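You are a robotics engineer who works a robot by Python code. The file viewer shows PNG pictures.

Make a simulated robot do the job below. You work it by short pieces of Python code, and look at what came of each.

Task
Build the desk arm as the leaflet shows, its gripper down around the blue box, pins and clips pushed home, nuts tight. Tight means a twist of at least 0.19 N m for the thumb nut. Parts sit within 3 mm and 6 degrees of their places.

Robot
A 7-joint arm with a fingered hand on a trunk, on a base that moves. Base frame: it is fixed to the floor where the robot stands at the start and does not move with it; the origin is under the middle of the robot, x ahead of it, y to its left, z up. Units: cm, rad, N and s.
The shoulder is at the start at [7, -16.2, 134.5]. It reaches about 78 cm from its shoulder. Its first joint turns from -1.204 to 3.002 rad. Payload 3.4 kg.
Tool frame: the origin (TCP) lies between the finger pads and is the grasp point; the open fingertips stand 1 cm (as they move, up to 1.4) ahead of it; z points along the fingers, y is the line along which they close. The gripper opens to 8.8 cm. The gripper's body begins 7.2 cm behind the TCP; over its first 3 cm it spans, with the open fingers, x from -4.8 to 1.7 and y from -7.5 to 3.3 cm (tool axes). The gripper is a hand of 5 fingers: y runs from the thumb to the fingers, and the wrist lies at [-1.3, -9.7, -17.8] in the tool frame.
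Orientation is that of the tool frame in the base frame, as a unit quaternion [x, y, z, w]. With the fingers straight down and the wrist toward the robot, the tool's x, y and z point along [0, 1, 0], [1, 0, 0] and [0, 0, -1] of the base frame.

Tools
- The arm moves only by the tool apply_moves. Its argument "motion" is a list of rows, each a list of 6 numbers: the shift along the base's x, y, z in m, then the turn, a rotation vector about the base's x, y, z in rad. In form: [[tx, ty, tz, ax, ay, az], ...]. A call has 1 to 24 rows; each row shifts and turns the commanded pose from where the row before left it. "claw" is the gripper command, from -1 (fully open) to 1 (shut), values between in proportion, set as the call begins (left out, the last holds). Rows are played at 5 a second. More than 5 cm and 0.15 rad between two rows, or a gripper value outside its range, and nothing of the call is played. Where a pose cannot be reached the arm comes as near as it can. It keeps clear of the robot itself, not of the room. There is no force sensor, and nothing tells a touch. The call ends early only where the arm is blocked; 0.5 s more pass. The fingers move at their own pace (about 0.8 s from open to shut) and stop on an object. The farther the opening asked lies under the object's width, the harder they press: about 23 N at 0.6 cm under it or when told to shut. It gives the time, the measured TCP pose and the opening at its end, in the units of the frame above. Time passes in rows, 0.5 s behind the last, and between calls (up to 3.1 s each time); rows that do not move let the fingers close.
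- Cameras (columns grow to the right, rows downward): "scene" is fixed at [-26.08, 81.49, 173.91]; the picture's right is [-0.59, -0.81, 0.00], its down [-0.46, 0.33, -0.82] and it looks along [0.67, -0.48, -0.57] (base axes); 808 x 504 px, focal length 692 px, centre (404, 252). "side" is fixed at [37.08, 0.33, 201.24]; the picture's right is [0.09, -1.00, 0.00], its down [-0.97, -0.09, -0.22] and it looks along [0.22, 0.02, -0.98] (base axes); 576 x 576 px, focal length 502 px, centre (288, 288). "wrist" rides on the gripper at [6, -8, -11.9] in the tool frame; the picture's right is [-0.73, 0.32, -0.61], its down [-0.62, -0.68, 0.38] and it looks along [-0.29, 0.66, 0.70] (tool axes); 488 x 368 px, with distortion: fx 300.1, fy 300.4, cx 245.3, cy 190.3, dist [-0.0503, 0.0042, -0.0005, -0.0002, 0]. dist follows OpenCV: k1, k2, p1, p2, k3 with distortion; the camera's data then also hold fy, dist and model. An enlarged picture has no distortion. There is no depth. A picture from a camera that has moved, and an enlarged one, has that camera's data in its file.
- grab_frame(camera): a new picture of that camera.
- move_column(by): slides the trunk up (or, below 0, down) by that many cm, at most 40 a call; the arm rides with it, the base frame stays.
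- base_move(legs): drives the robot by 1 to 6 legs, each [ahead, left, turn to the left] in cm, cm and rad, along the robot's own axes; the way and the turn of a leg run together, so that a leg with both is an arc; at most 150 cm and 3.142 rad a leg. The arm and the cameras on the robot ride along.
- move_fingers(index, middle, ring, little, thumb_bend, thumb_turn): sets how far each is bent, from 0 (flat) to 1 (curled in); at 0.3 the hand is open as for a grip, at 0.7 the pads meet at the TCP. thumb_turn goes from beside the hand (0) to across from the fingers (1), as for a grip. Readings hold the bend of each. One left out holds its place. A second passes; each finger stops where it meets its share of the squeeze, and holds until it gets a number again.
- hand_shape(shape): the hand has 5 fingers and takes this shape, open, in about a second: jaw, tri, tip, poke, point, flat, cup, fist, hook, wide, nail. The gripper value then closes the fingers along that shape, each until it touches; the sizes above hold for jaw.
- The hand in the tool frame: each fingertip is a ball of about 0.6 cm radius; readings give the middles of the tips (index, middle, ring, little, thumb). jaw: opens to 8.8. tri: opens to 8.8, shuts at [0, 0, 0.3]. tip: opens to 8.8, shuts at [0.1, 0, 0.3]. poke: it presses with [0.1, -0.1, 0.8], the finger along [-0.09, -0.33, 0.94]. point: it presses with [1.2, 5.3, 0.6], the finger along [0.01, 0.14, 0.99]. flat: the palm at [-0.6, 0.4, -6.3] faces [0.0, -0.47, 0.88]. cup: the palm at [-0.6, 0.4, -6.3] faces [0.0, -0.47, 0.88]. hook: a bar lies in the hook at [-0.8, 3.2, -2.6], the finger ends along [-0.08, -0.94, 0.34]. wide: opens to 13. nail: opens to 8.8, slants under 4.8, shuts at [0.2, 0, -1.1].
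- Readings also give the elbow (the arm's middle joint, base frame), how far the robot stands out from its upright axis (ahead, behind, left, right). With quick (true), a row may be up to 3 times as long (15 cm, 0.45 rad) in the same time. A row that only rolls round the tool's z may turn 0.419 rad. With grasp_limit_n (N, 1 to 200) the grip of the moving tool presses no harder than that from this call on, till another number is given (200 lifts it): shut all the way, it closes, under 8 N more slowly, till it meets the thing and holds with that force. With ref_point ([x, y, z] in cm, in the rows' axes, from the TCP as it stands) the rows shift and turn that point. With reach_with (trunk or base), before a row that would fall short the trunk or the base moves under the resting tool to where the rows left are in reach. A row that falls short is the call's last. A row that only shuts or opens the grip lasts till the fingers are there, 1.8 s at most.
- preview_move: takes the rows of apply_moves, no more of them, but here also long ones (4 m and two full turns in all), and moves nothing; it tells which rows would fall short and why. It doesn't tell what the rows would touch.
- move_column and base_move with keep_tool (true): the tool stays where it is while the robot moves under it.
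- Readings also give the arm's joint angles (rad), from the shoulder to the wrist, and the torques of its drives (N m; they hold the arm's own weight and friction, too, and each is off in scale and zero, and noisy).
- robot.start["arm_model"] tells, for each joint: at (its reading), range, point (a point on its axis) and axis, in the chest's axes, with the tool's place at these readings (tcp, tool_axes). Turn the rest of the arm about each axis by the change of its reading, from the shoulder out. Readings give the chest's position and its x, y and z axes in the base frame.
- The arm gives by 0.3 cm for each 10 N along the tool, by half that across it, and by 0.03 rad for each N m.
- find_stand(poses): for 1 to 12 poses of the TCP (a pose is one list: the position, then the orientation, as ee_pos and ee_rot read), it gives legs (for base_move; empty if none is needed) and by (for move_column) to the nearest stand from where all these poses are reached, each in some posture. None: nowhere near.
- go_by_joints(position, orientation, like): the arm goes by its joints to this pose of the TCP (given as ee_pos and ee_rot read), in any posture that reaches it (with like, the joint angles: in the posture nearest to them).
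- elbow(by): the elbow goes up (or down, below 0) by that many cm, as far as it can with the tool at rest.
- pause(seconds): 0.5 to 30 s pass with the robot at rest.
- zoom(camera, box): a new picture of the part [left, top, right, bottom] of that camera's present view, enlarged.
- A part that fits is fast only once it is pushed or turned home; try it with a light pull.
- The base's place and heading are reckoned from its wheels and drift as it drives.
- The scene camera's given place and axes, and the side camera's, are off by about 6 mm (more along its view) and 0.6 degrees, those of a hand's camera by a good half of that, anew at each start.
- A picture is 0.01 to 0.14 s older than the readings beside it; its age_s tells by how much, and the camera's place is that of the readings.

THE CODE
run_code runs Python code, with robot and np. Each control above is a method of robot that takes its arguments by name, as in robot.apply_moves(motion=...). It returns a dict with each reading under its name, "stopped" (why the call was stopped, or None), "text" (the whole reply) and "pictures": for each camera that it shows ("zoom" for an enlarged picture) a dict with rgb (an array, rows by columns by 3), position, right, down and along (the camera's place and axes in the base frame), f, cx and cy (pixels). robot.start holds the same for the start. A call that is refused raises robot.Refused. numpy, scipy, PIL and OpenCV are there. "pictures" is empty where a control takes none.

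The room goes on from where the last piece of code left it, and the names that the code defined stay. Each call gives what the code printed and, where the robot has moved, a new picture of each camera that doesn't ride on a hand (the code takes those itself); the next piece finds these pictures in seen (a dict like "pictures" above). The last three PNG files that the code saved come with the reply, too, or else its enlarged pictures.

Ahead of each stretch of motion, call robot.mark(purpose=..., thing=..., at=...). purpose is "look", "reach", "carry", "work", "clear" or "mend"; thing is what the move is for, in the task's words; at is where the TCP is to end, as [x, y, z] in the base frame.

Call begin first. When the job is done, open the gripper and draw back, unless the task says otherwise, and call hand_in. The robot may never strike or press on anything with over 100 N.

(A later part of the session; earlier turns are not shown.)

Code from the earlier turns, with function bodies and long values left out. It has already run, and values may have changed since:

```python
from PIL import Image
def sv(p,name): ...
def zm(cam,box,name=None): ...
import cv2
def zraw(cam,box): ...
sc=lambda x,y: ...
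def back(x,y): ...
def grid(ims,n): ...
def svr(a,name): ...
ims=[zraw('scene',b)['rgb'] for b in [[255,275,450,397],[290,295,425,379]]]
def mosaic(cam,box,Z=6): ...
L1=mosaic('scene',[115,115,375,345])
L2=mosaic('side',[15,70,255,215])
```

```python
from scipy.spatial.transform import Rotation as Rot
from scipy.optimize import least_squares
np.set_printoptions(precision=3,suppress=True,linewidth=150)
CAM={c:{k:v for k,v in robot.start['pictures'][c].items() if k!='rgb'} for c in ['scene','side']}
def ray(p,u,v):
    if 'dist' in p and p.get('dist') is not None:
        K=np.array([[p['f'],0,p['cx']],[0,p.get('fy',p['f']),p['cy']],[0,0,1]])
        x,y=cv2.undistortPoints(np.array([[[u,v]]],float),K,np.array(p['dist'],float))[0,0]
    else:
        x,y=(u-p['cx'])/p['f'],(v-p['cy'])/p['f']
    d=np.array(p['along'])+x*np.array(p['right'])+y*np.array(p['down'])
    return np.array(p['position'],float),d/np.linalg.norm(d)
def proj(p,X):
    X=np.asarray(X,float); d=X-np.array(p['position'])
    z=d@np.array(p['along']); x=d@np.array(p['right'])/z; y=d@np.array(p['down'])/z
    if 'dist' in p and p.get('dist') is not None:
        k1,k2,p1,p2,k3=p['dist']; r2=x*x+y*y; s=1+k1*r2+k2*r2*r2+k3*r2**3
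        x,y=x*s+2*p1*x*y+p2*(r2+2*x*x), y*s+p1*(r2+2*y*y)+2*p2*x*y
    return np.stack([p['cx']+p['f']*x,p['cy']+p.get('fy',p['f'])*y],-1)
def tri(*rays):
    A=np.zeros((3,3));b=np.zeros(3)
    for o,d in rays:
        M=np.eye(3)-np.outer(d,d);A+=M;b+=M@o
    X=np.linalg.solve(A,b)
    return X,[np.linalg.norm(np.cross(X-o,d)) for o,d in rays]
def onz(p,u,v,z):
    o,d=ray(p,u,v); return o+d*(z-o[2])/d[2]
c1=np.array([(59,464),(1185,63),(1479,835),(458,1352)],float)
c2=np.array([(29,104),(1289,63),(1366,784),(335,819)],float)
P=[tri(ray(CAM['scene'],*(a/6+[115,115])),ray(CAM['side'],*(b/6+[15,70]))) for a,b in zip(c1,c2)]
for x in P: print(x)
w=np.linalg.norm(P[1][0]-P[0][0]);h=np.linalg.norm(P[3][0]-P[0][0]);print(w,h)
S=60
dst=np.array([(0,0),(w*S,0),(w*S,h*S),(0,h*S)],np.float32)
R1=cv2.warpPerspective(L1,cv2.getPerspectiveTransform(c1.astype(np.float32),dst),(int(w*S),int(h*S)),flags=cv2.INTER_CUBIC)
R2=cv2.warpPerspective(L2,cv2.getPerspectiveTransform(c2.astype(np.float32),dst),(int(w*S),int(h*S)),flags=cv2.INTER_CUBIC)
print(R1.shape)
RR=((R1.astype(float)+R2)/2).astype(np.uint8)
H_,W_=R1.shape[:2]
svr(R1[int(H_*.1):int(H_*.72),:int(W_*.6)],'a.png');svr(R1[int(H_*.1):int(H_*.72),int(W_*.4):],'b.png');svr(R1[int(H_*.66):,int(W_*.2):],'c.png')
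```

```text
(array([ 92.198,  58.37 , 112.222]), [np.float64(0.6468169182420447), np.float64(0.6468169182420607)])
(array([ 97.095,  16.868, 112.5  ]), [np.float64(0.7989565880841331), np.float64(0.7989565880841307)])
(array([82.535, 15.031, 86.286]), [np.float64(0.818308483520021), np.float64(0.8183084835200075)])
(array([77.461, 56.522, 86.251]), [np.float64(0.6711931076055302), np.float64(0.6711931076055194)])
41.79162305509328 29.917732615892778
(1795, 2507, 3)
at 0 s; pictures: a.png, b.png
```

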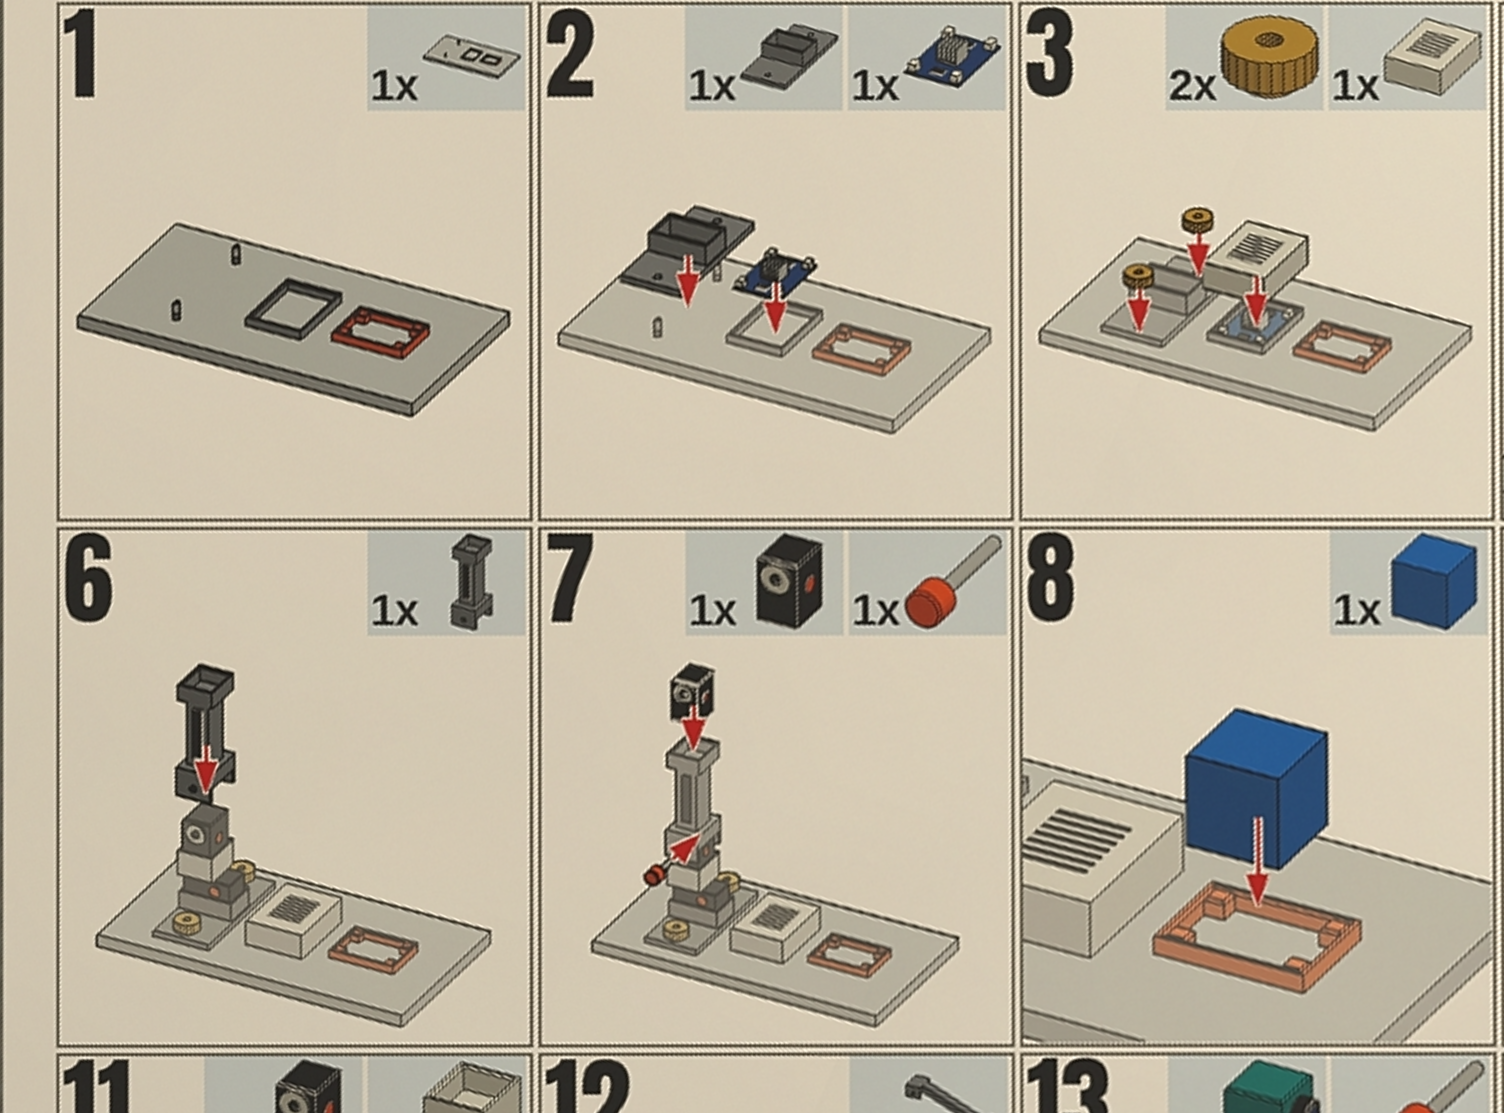

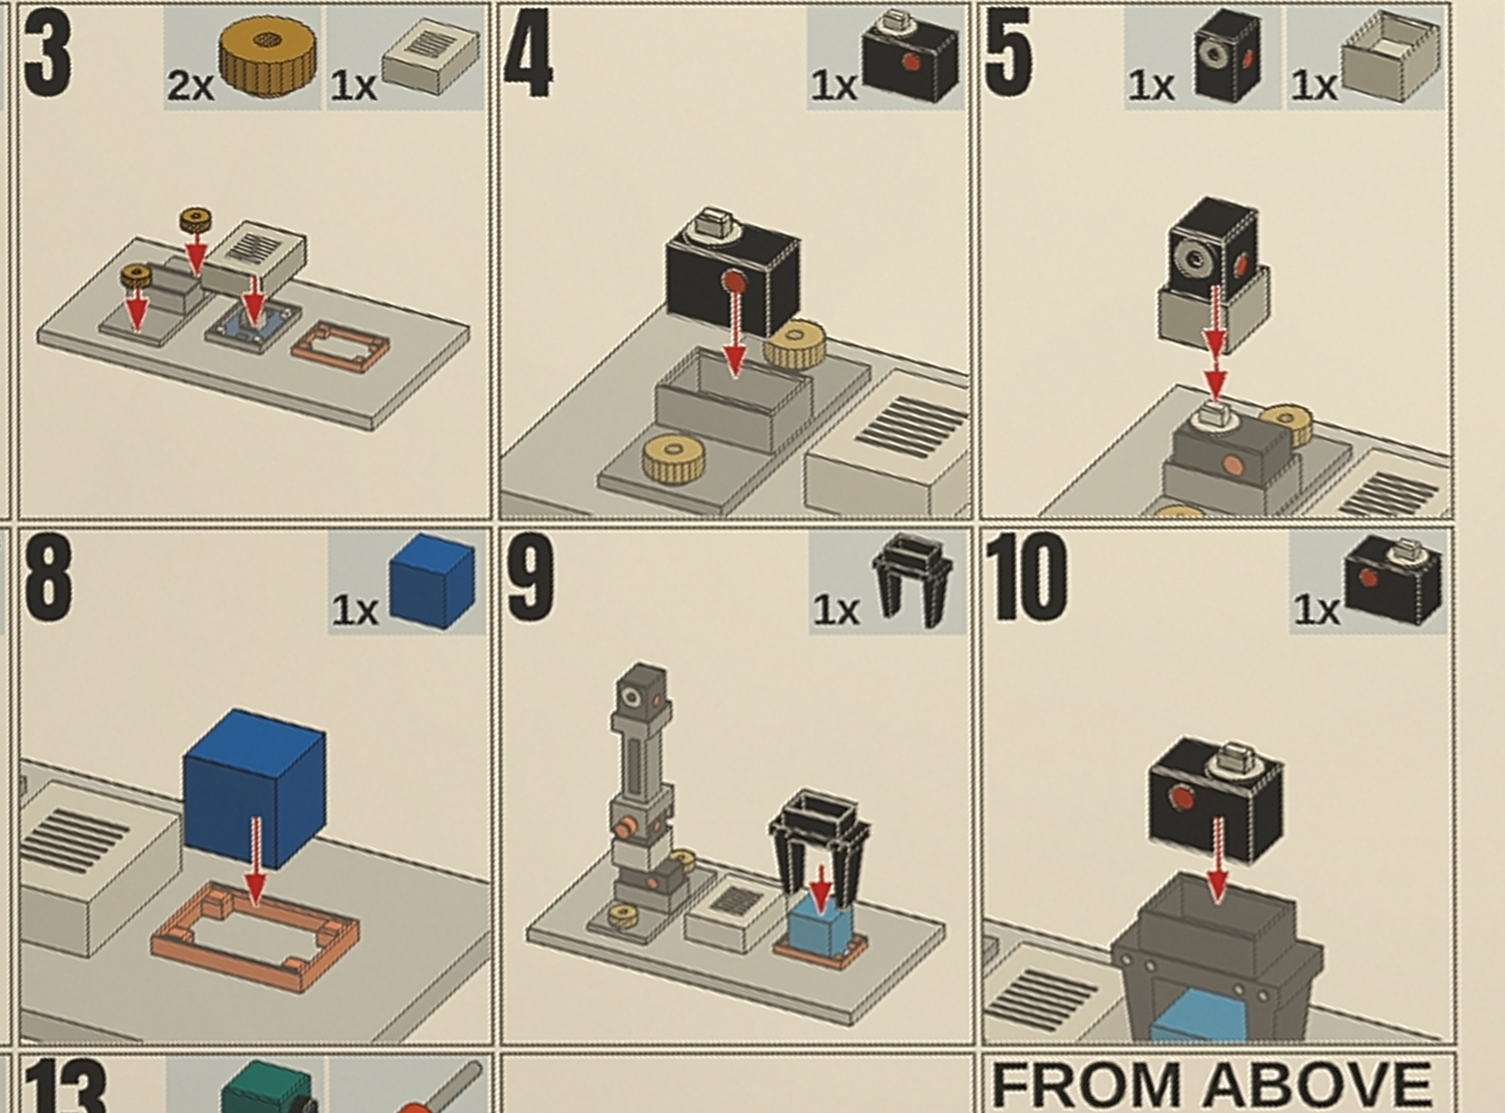

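View /workdir/runs/start0/c.png

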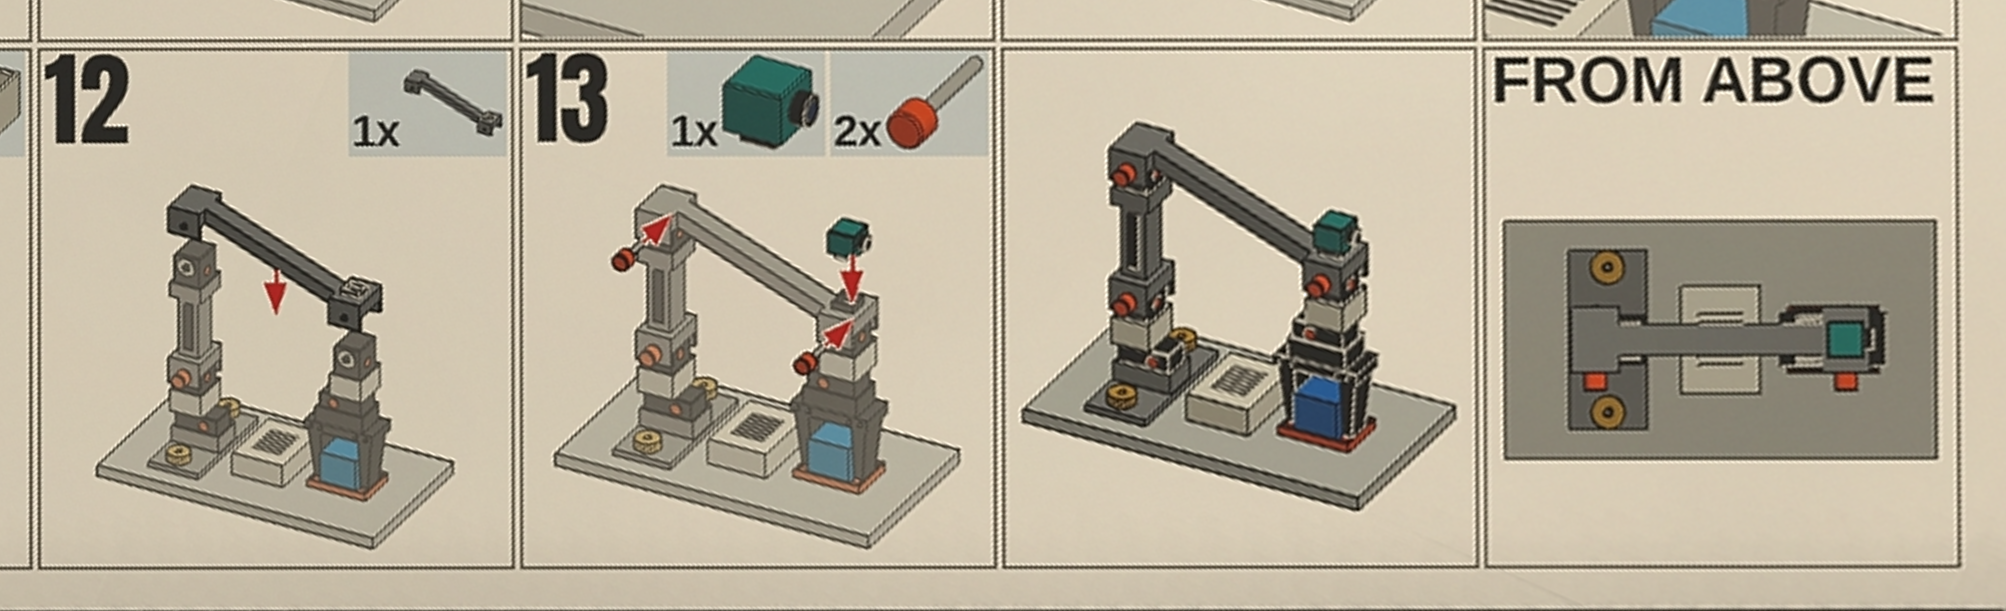

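```python
def mos(cam,box,Z=6):
    p0=CAM[cam]; f0,cx0,cy0=p0['f'],p0['cx'],p0['cy']
    W,H={'scene':(808,504),'side':(576,576)}[cam]
    out=np.zeros((int((box[3]-box[1])*Z),int((box[2]-box[0])*Z),3),np.uint8)
    w,h=W/Z,H/Z
    nx=max(1,int(np.ceil((box[2]-box[0]-w)/(w*0.92)))+1); ny=max(1,int(np.ceil((box[3]-box[1]-h)/(h*0.92)))+1)
    for x in np.linspace(box[0]-1,max(box[0]-1,box[2]-w+1),nx):
        for y in np.linspace(box[1]-1,max(box[1]-1,box[3]-h+1),ny):
            x0=float(np.clip(round(x),0,W-w));y0=float(np.clip(round(y),0,H-h))
            q=zraw(cam,[x0,y0,x0+w,y0+h])
            s=q['f']/f0; k=Z/s
            M=np.array([[k,0,(cx0-q['cx']/s-box[0])*Z+0.5*k-0.5],[0,k,(cy0-q['cy']/s-box[1])*Z+0.5*k-0.5]])
            im=cv2.warpAffine(q['rgb'],M,(out.shape[1],out.shape[0]),flags=cv2.INTER_CUBIC)
            m=cv2.warpAffine(np.ones(q['rgb'].shape[:2],np.uint8),M,(out.shape[1],out.shape[0]),flags=cv2.INTER_NEAREST)
            m=cv2.erode(m,np.ones((5,5),np.uint8))
            out[m>0]=im[m>0]
    p=dict(p0); p.update(rgb=out,f=f0*Z,cx=(cx0-box[0])*Z,cy=(cy0-box[1])*Z,cam=cam)
    return p
TS=mos('side',[240,105,450,340]); TC=mos('scene',[350,150,605,320])
PS=mos('side',[40,200,260,365]); PC=mos('scene',[250,280,500,490])
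sv(TS,'a.png'); sv(TC,'b.png')
```

```text
at 0 s; pictures: a.png, b.png
```

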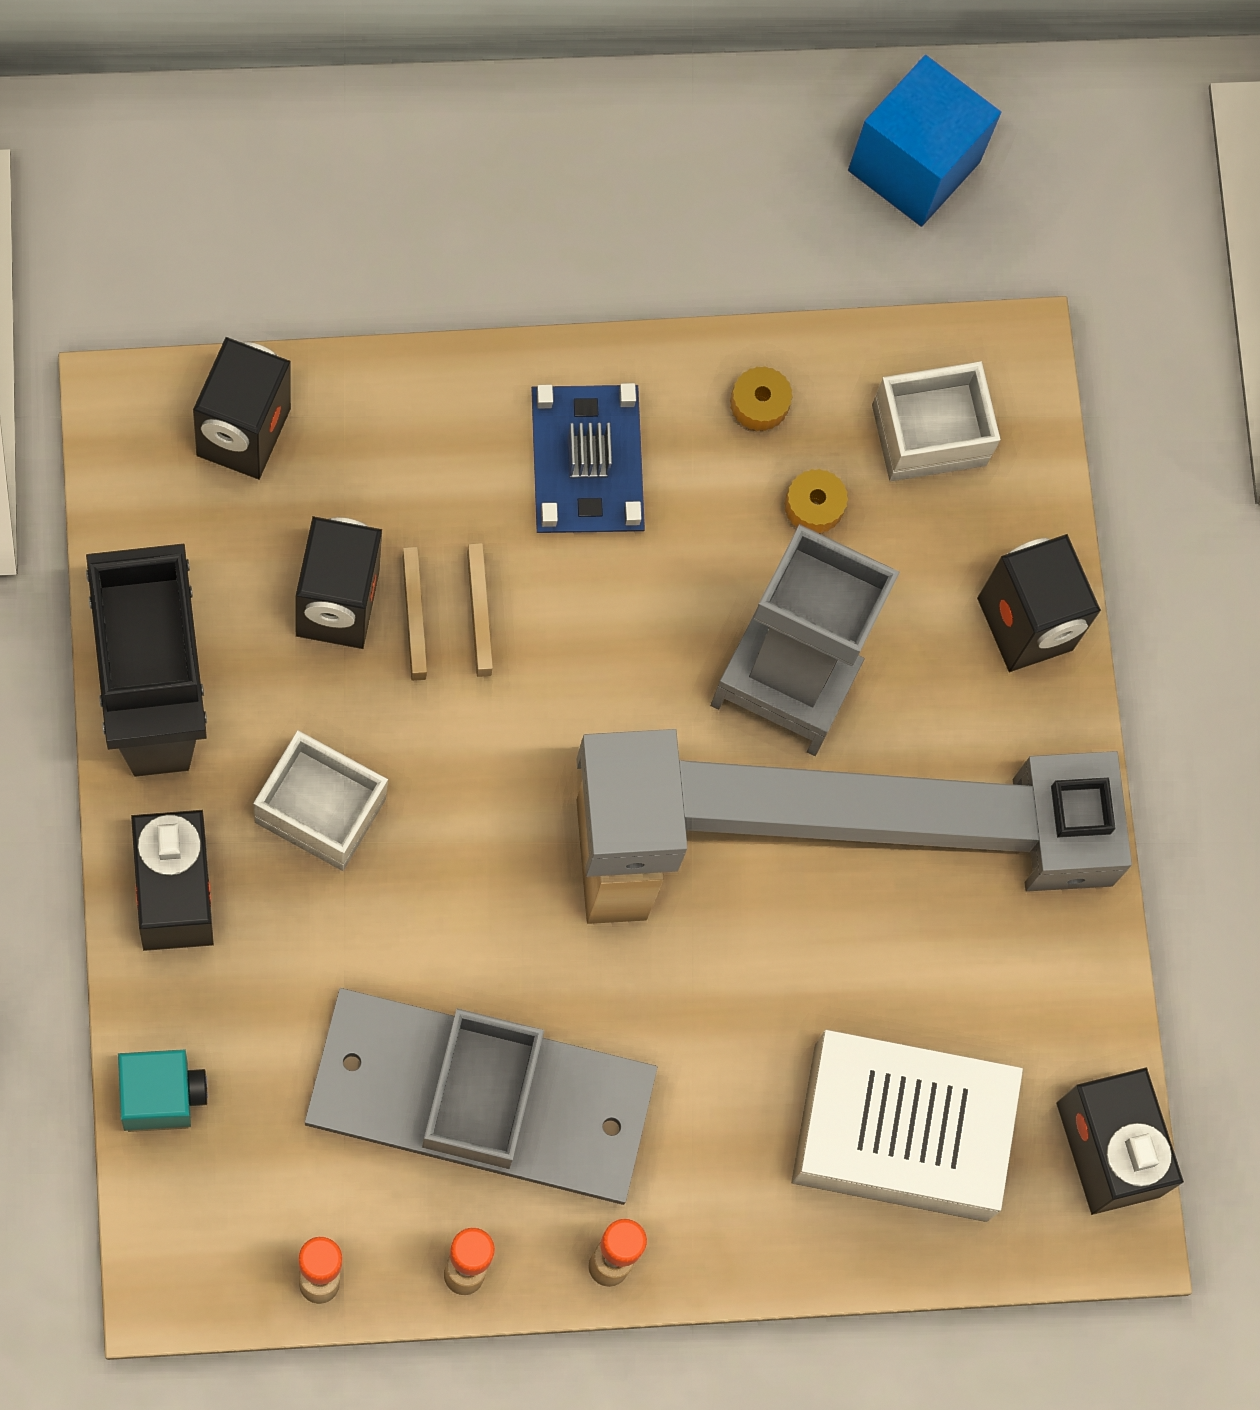

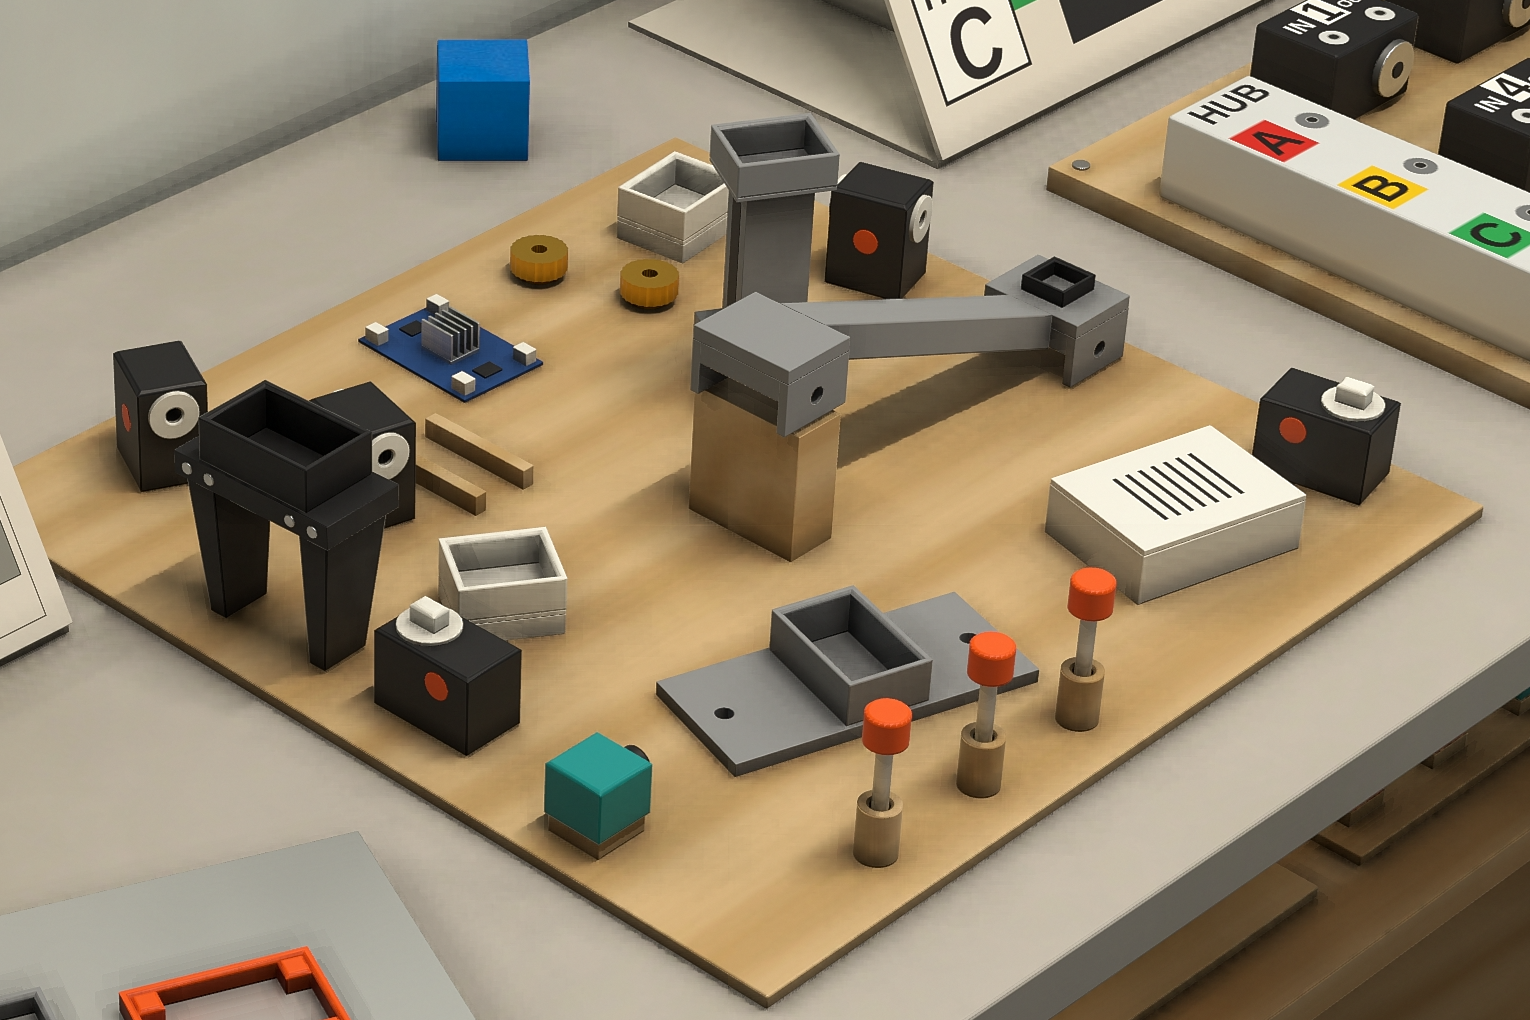

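```python
sv(PS,'d.png'); sv(PC,'e.png')
```

```text
at 0 s; pictures: d.png, e.png
```

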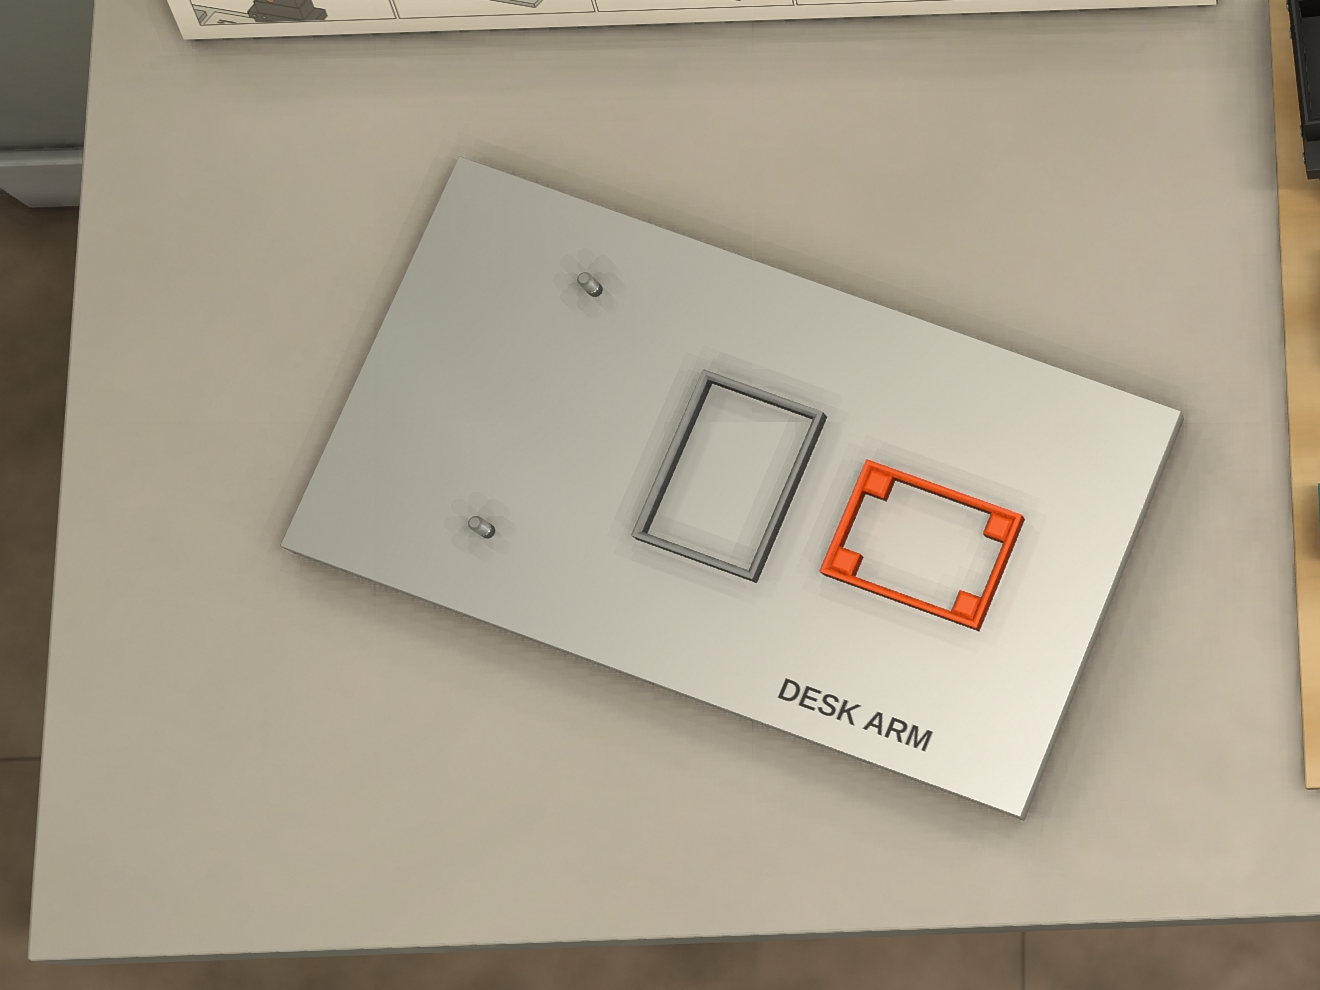

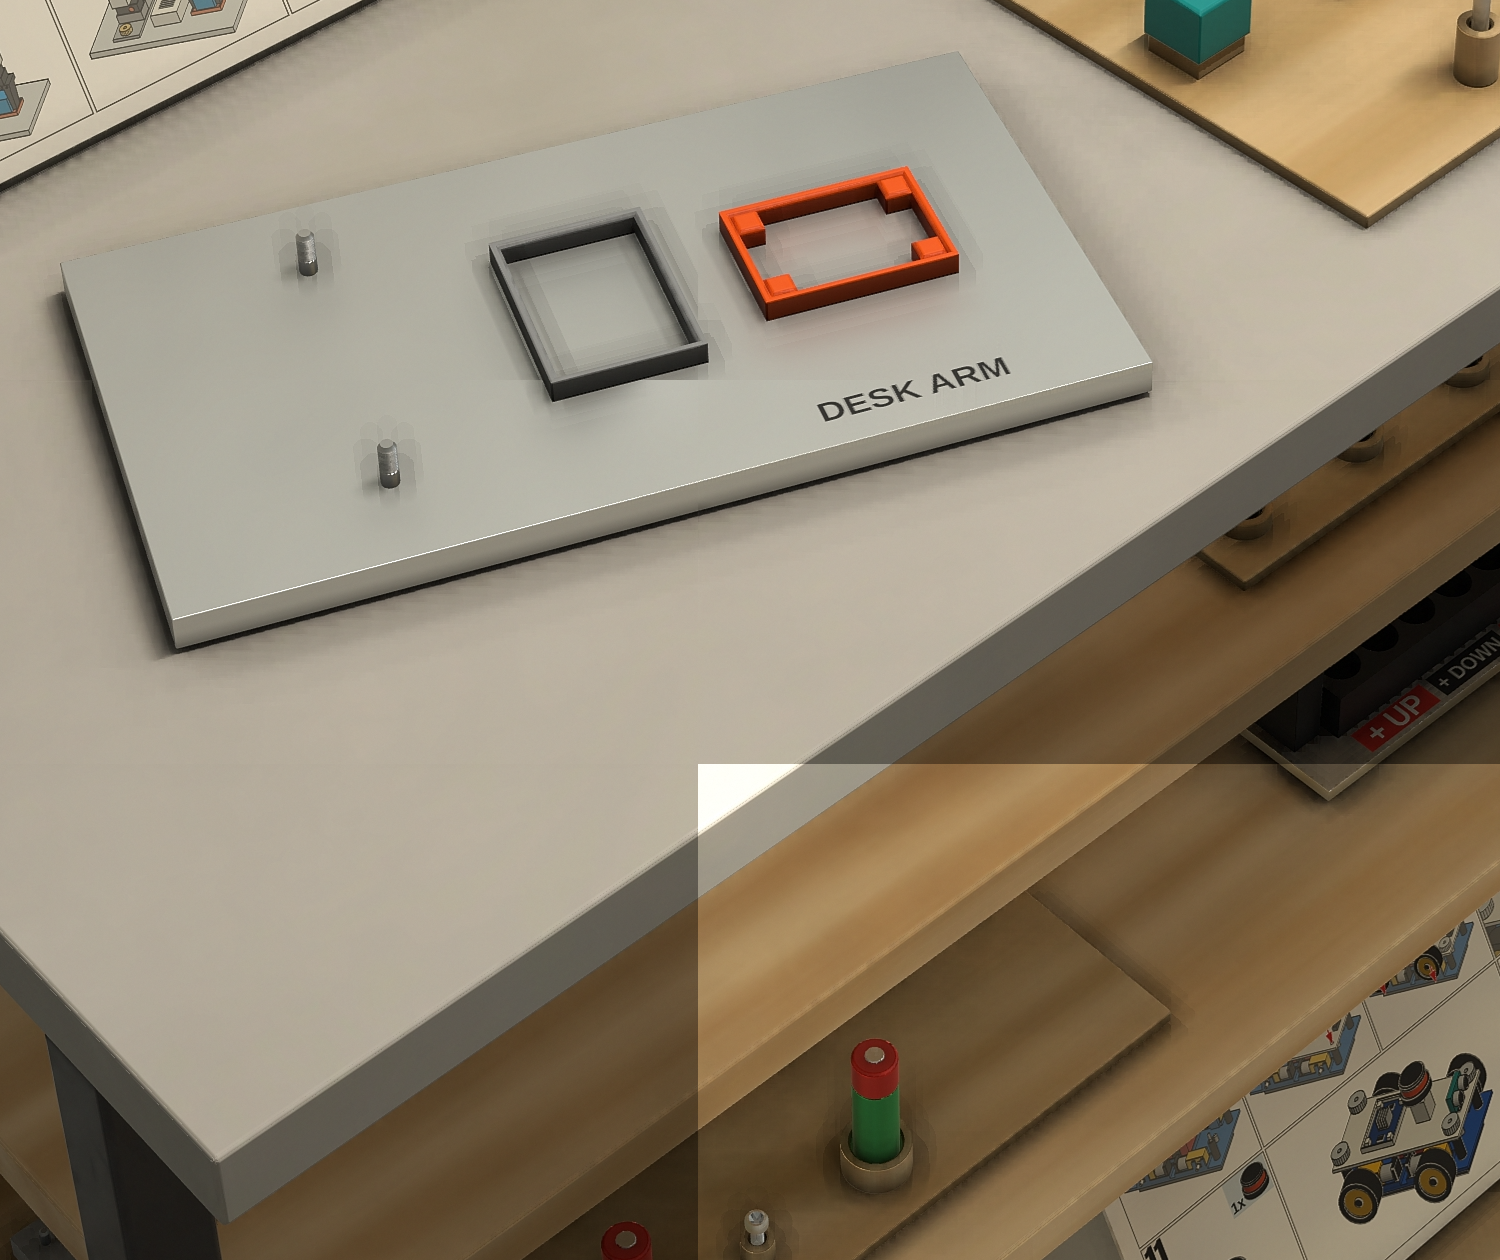

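```python
G={}
def add(name,A,B,a,b): G[name]=(A,B,np.array(a,float),np.array(b,float))
add('tray',TS,TC,[(106,1357),(1191,1294),(1067,296)],[(767,998),(1483,508),(677,138)])
add('box',TS,TC,[(925,55),(1001,112),(940,180),(864,122)],[(437,40),(528,40),(529,81),(438,82)])
add('cover',TS,TC,[(826,1030),(1023,1068),(1001,1210),(802,1172)],[(1051,479),(1212,426),(1306,496),(1144,551)])
add('foot',TS,TC,[(340,989),(657,1066),(625,1201),(305,1123),(352,1062),(612,1126)],[(657,683),(955,592),(1039,672),(735,767),(724,713),(969,637)])
add('footcup',TS,TC,[(458,1010),(543,1031),(513,1160),(426,1139)],[(771,610),(854,586),(932,660),(849,683)])
add('pcb',TS,TC,[(531,387),(645,530),(537,532)],[(359,340),(543,362),(466,399)])
add('nuts',TS,TC,[(763,393),(818,496)],[(539,248),(650,272)])
add('cp1',TS,TC,[(299,732),(388,780),(345,852),(254,803)],[(439,539),(547,528),(567,577),(456,589)])
add('cp2',TS,TC,[(882,376),(981,362),(900,452)],[(619,185),(675,152),(685,210)])
add('col',TS,TC,[(802,526),(899,573),(858,650),(760,602)],[(711,123),(812,115),(840,156),(736,166)])
add('fe',TS,TC,[(584,735),(676,729),(687,847),(593,854)],[(694,333),(755,292),(850,339),(787,382)])
add('fw',TS,TC,[(1029,756),(1116,751),(1130,866),(1041,872)],[(985,290),(1039,256),(1129,296),(1074,332)])
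add('cam',TS,TC,[(118,1053),(186,1050),(190,1118),(121,1121)],[(545,765),(597,732),(652,763),(600,797)])
add('pins',TS,TC,[(320,1258),(473,1249),(625,1240)],[(888,712),(992,645),(1093,580)])
add('grip',TS,TC,[(95,562),(184,556),(198,688),(108,694)],[(199,421),(266,381),(373,431),(307,475)])
add('sA',TS,TC,[(132,815),(211,922),(140,926)],[(375,630),(521,650),(467,682)])
add('sB',TS,TC,[(1068,1086),(1147,1068),(1183,1182),(1103,1199)],[(1261,398),(1293,368),(1400,402),(1369,433)])
add('plate',PS,PC,[(459,157),(1181,411),(1023,817),(281,545)],[(61,264),(958,52),(1152,362),(173,619)])
add('studs',PS,PC,[(585,278),(475,523)],[(305,234),(387,444)])
add('gf',PS,PC,[(704,371),(823,413),(755,579),(633,535)],[(489,244),(640,209),(708,344),(552,383)])
add('of',PS,PC,[(867,460),(1021,516),(977,628),(820,571)],[(719,212),(907,166),(959,255),(767,303)])
add('tab',PS,PC,[(29,959)],[(218,1160)])
LC=dict(CAM['scene']);LC.update(f=LC['f']*6,cx=(404-115)*6,cy=(252-115)*6,cam='scene')
LS=dict(CAM['side']);LS.update(f=LS['f']*6,cx=(288-15)*6,cy=(288-70)*6,cam='side')
add('leaf1',LS,LC,c2[:2],c1[:2]);add('leaf2',LS,LC,c2[2:],c1[2:])
CAL={'side':np.zeros(6),'scene':np.zeros(6)}
def cc(p,cal=None):
    d=(cal or CAL)[p['cam']]; q=dict(p); R=Rot.from_rotvec(d[3:]).as_matrix()
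    q['position']=np.array(p['position'])+d[:3]
    for k in ['right','down','along']: q[k]=R@np.array(p[k])
    return q
def pts(cal):
    out={};res=[]
    for n,(A,B,a,b) in G.items():
        A2,B2=cc(A,cal),cc(B,cal);X=[]
        for u,v in zip(a,b):
            r1,r2=ray(A2,*u),ray(B2,*v); x,_=tri(r1,r2);X.append(x)
            nn=np.cross(r1[1],r2[1]);res.append(nn@(r1[0]-r2[0])/np.linalg.norm(nn)/0.04)
        X=np.array(X);out[n]=X
        res+=list((X[:,2]-X[:,2].mean())/0.04)
    return out,res
def f(x):
    cal={'side':x[:6],'scene':x[6:]}
    return np.r_[pts(cal)[1],x/np.array([.4,.4,.6,.006,.006,.006]*2)]
s=least_squares(f,np.zeros(12),loss='soft_l1',x_scale=[1,1,1,.01,.01,.01]*2)
CAL={'side':s.x[:6],'scene':s.x[6:]};print(CAL,np.sqrt(np.mean(s.fun**2)))
X0,_=pts(CAL)
for n,X in X0.items():
    print(n,'c',X.mean(0),'z',X[:,2],'sides',np.linalg.norm(X-np.roll(X,-1,0),axis=1)[:4],'ang',np.degrees(np.arctan2(*(np.roll(X,-1,0)-X)[:,[1,0]].T))[:4])
w=robot.grab_frame(camera='wrist')['pictures']['wrist'];sv(w,'a.png')
zm('side',[480,390,576,486],'b.png');zm('scene',[680,100,808,180],'c.png')
```

```text
{'side': array([-0.3  ,  0.124, -0.297,  0.001, -0.003, -0.003]), 'scene': array([ 0.3  , -0.124,  0.296,  0.007, -0.001,  0.01 ])} 1.7180185587063077
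tray c [ 69.709 -16.866  85.661] z [85.661 85.667 85.655] sides [41.986 42.104 59.538] ang [-81.634   8.217 143.372]
box c [105.207 -20.109  89.141] z [89.119 89.151 89.185 89.109] sides [4.029 4.059 4.    4.034] ang [-126.503  143.52    53.148  -36.047]
cover c [ 63.22  -21.242  88.192] z [88.19  88.194 88.159 88.223] sides [7.694 5.638 7.693 5.691] ang [-96.555 173.291  83.845  -6.696]
foot c [63.205 -4.789 86.319] z [86.308 86.359 86.22  86.232 86.38  86.414] sides [12.785  5.522 12.805  3.033] ang [-99.245 170.689  80.872 -32.482]
footcup c [63.187 -4.794 88.183] z [88.129 88.194 88.155 88.253] sides [3.424 5.2   3.449 5.282] ang [-100.39   171.047   80.965   -9.229]
pcb c [89.256 -6.593 85.964] z [85.925 85.93  86.037] sides [7.755 4.415 6.456] ang [-139.304   97.028    6.008]
nuts c [ 91.196 -15.314  87.103] z [87.086 87.12 ] sides [4.995 4.995] ang [-150.496   29.504]
cp1 c [74.377  2.456 88.264] z [88.237 88.232 88.291 88.294] sides [4.072 3.415 4.127 3.436] ang [-114.981  154.771   65.305  -26.149]
cp2 c [ 93.121 -20.324  88.334] z [88.394 88.231 88.377] sides [4.134 5.333 3.388] ang [-75.044 144.42   15.21 ]
col c [ 80.852 -15.641  97.162] z [97.237 97.134 97.134 97.143] sides [4.042 3.431 4.073 3.382] ang [-112.96   156.83    66.327  -23.716]
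fe c [73.423 -9.289 94.136] z [93.982 94.396 94.296 93.869] sides [3.402 4.611 3.47  4.623] ang [ -83.016 -171.142   97.21     8.031]
fw c [ 76.029 -27.116  88.599] z [88.426 88.709 88.783 88.479] sides [3.367 4.686 3.422 4.709] ang [ -83.268 -172.441   97.118    6.898]
cam c [61.941  7.852 88.664] z [88.593 88.669 88.733 88.66 ] sides [2.602 2.647 2.621 2.655] ang [ -82.403 -171.856   97.769    7.738]
pins c [56.102 -4.633 91.838] z [91.853 91.812 91.849] sides [ 5.621  5.602 11.223] ang [-81.341 -81.724  98.468]
grip c [78.227  9.448 94.631] z [94.466 94.711 94.847 94.5  ] sides [3.358 5.339 3.352 5.336] ang [ -82.053 -168.954   97.903   11.208]
sA c [69.668  8.282 89.06 ] z [89.068 89.066 89.047] sides [5.321 2.74  4.501] ang [-139.399   98.348    9.616]
sB c [ 63.097 -29.096  89.279] z [89.387 89.116 89.183 89.429] sides [3.213 4.529 3.191 4.488] ang [ -70.309 -161.728  108.979   18.521]
plate c [61.79  32.286 86.496] z [86.501 86.505 86.475 86.503] sides [31.012 16.949 31.052 16.918] ang [-104.869  165.296   75.074  -14.836]
studs c [63.874 40.133 88.093] z [88.066 88.121] sides [10.472 10.472] ang [165.051 -14.949]
gf c [61.776 32.281 87.28 ] z [87.319 87.275 87.238 87.287] sides [5.05  6.988 5.084 7.001] ang [-104.846  165.537   75.301  -14.74 ]
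of c [59.663 24.466 87.34 ] z [87.346 87.407 87.294 87.315] sides [6.481 4.661 6.51  4.71 ] ang [-105.359  165.511   75.08   -14.854]
tab c [40.997 56.836 85.027] z [85.027] sides [0.] ang [0.]
leaf1 c [ 95.697  38.451 111.717] z [111.688 111.746] sides [42.084 42.084] ang [-83.005  96.995]
leaf2 c [80.919 36.593 85.556] z [85.531 85.581] sides [42.025 42.025] ang [ 97.083 -82.917]
at 0 s; pictures: a.png, b.png, c.png
```

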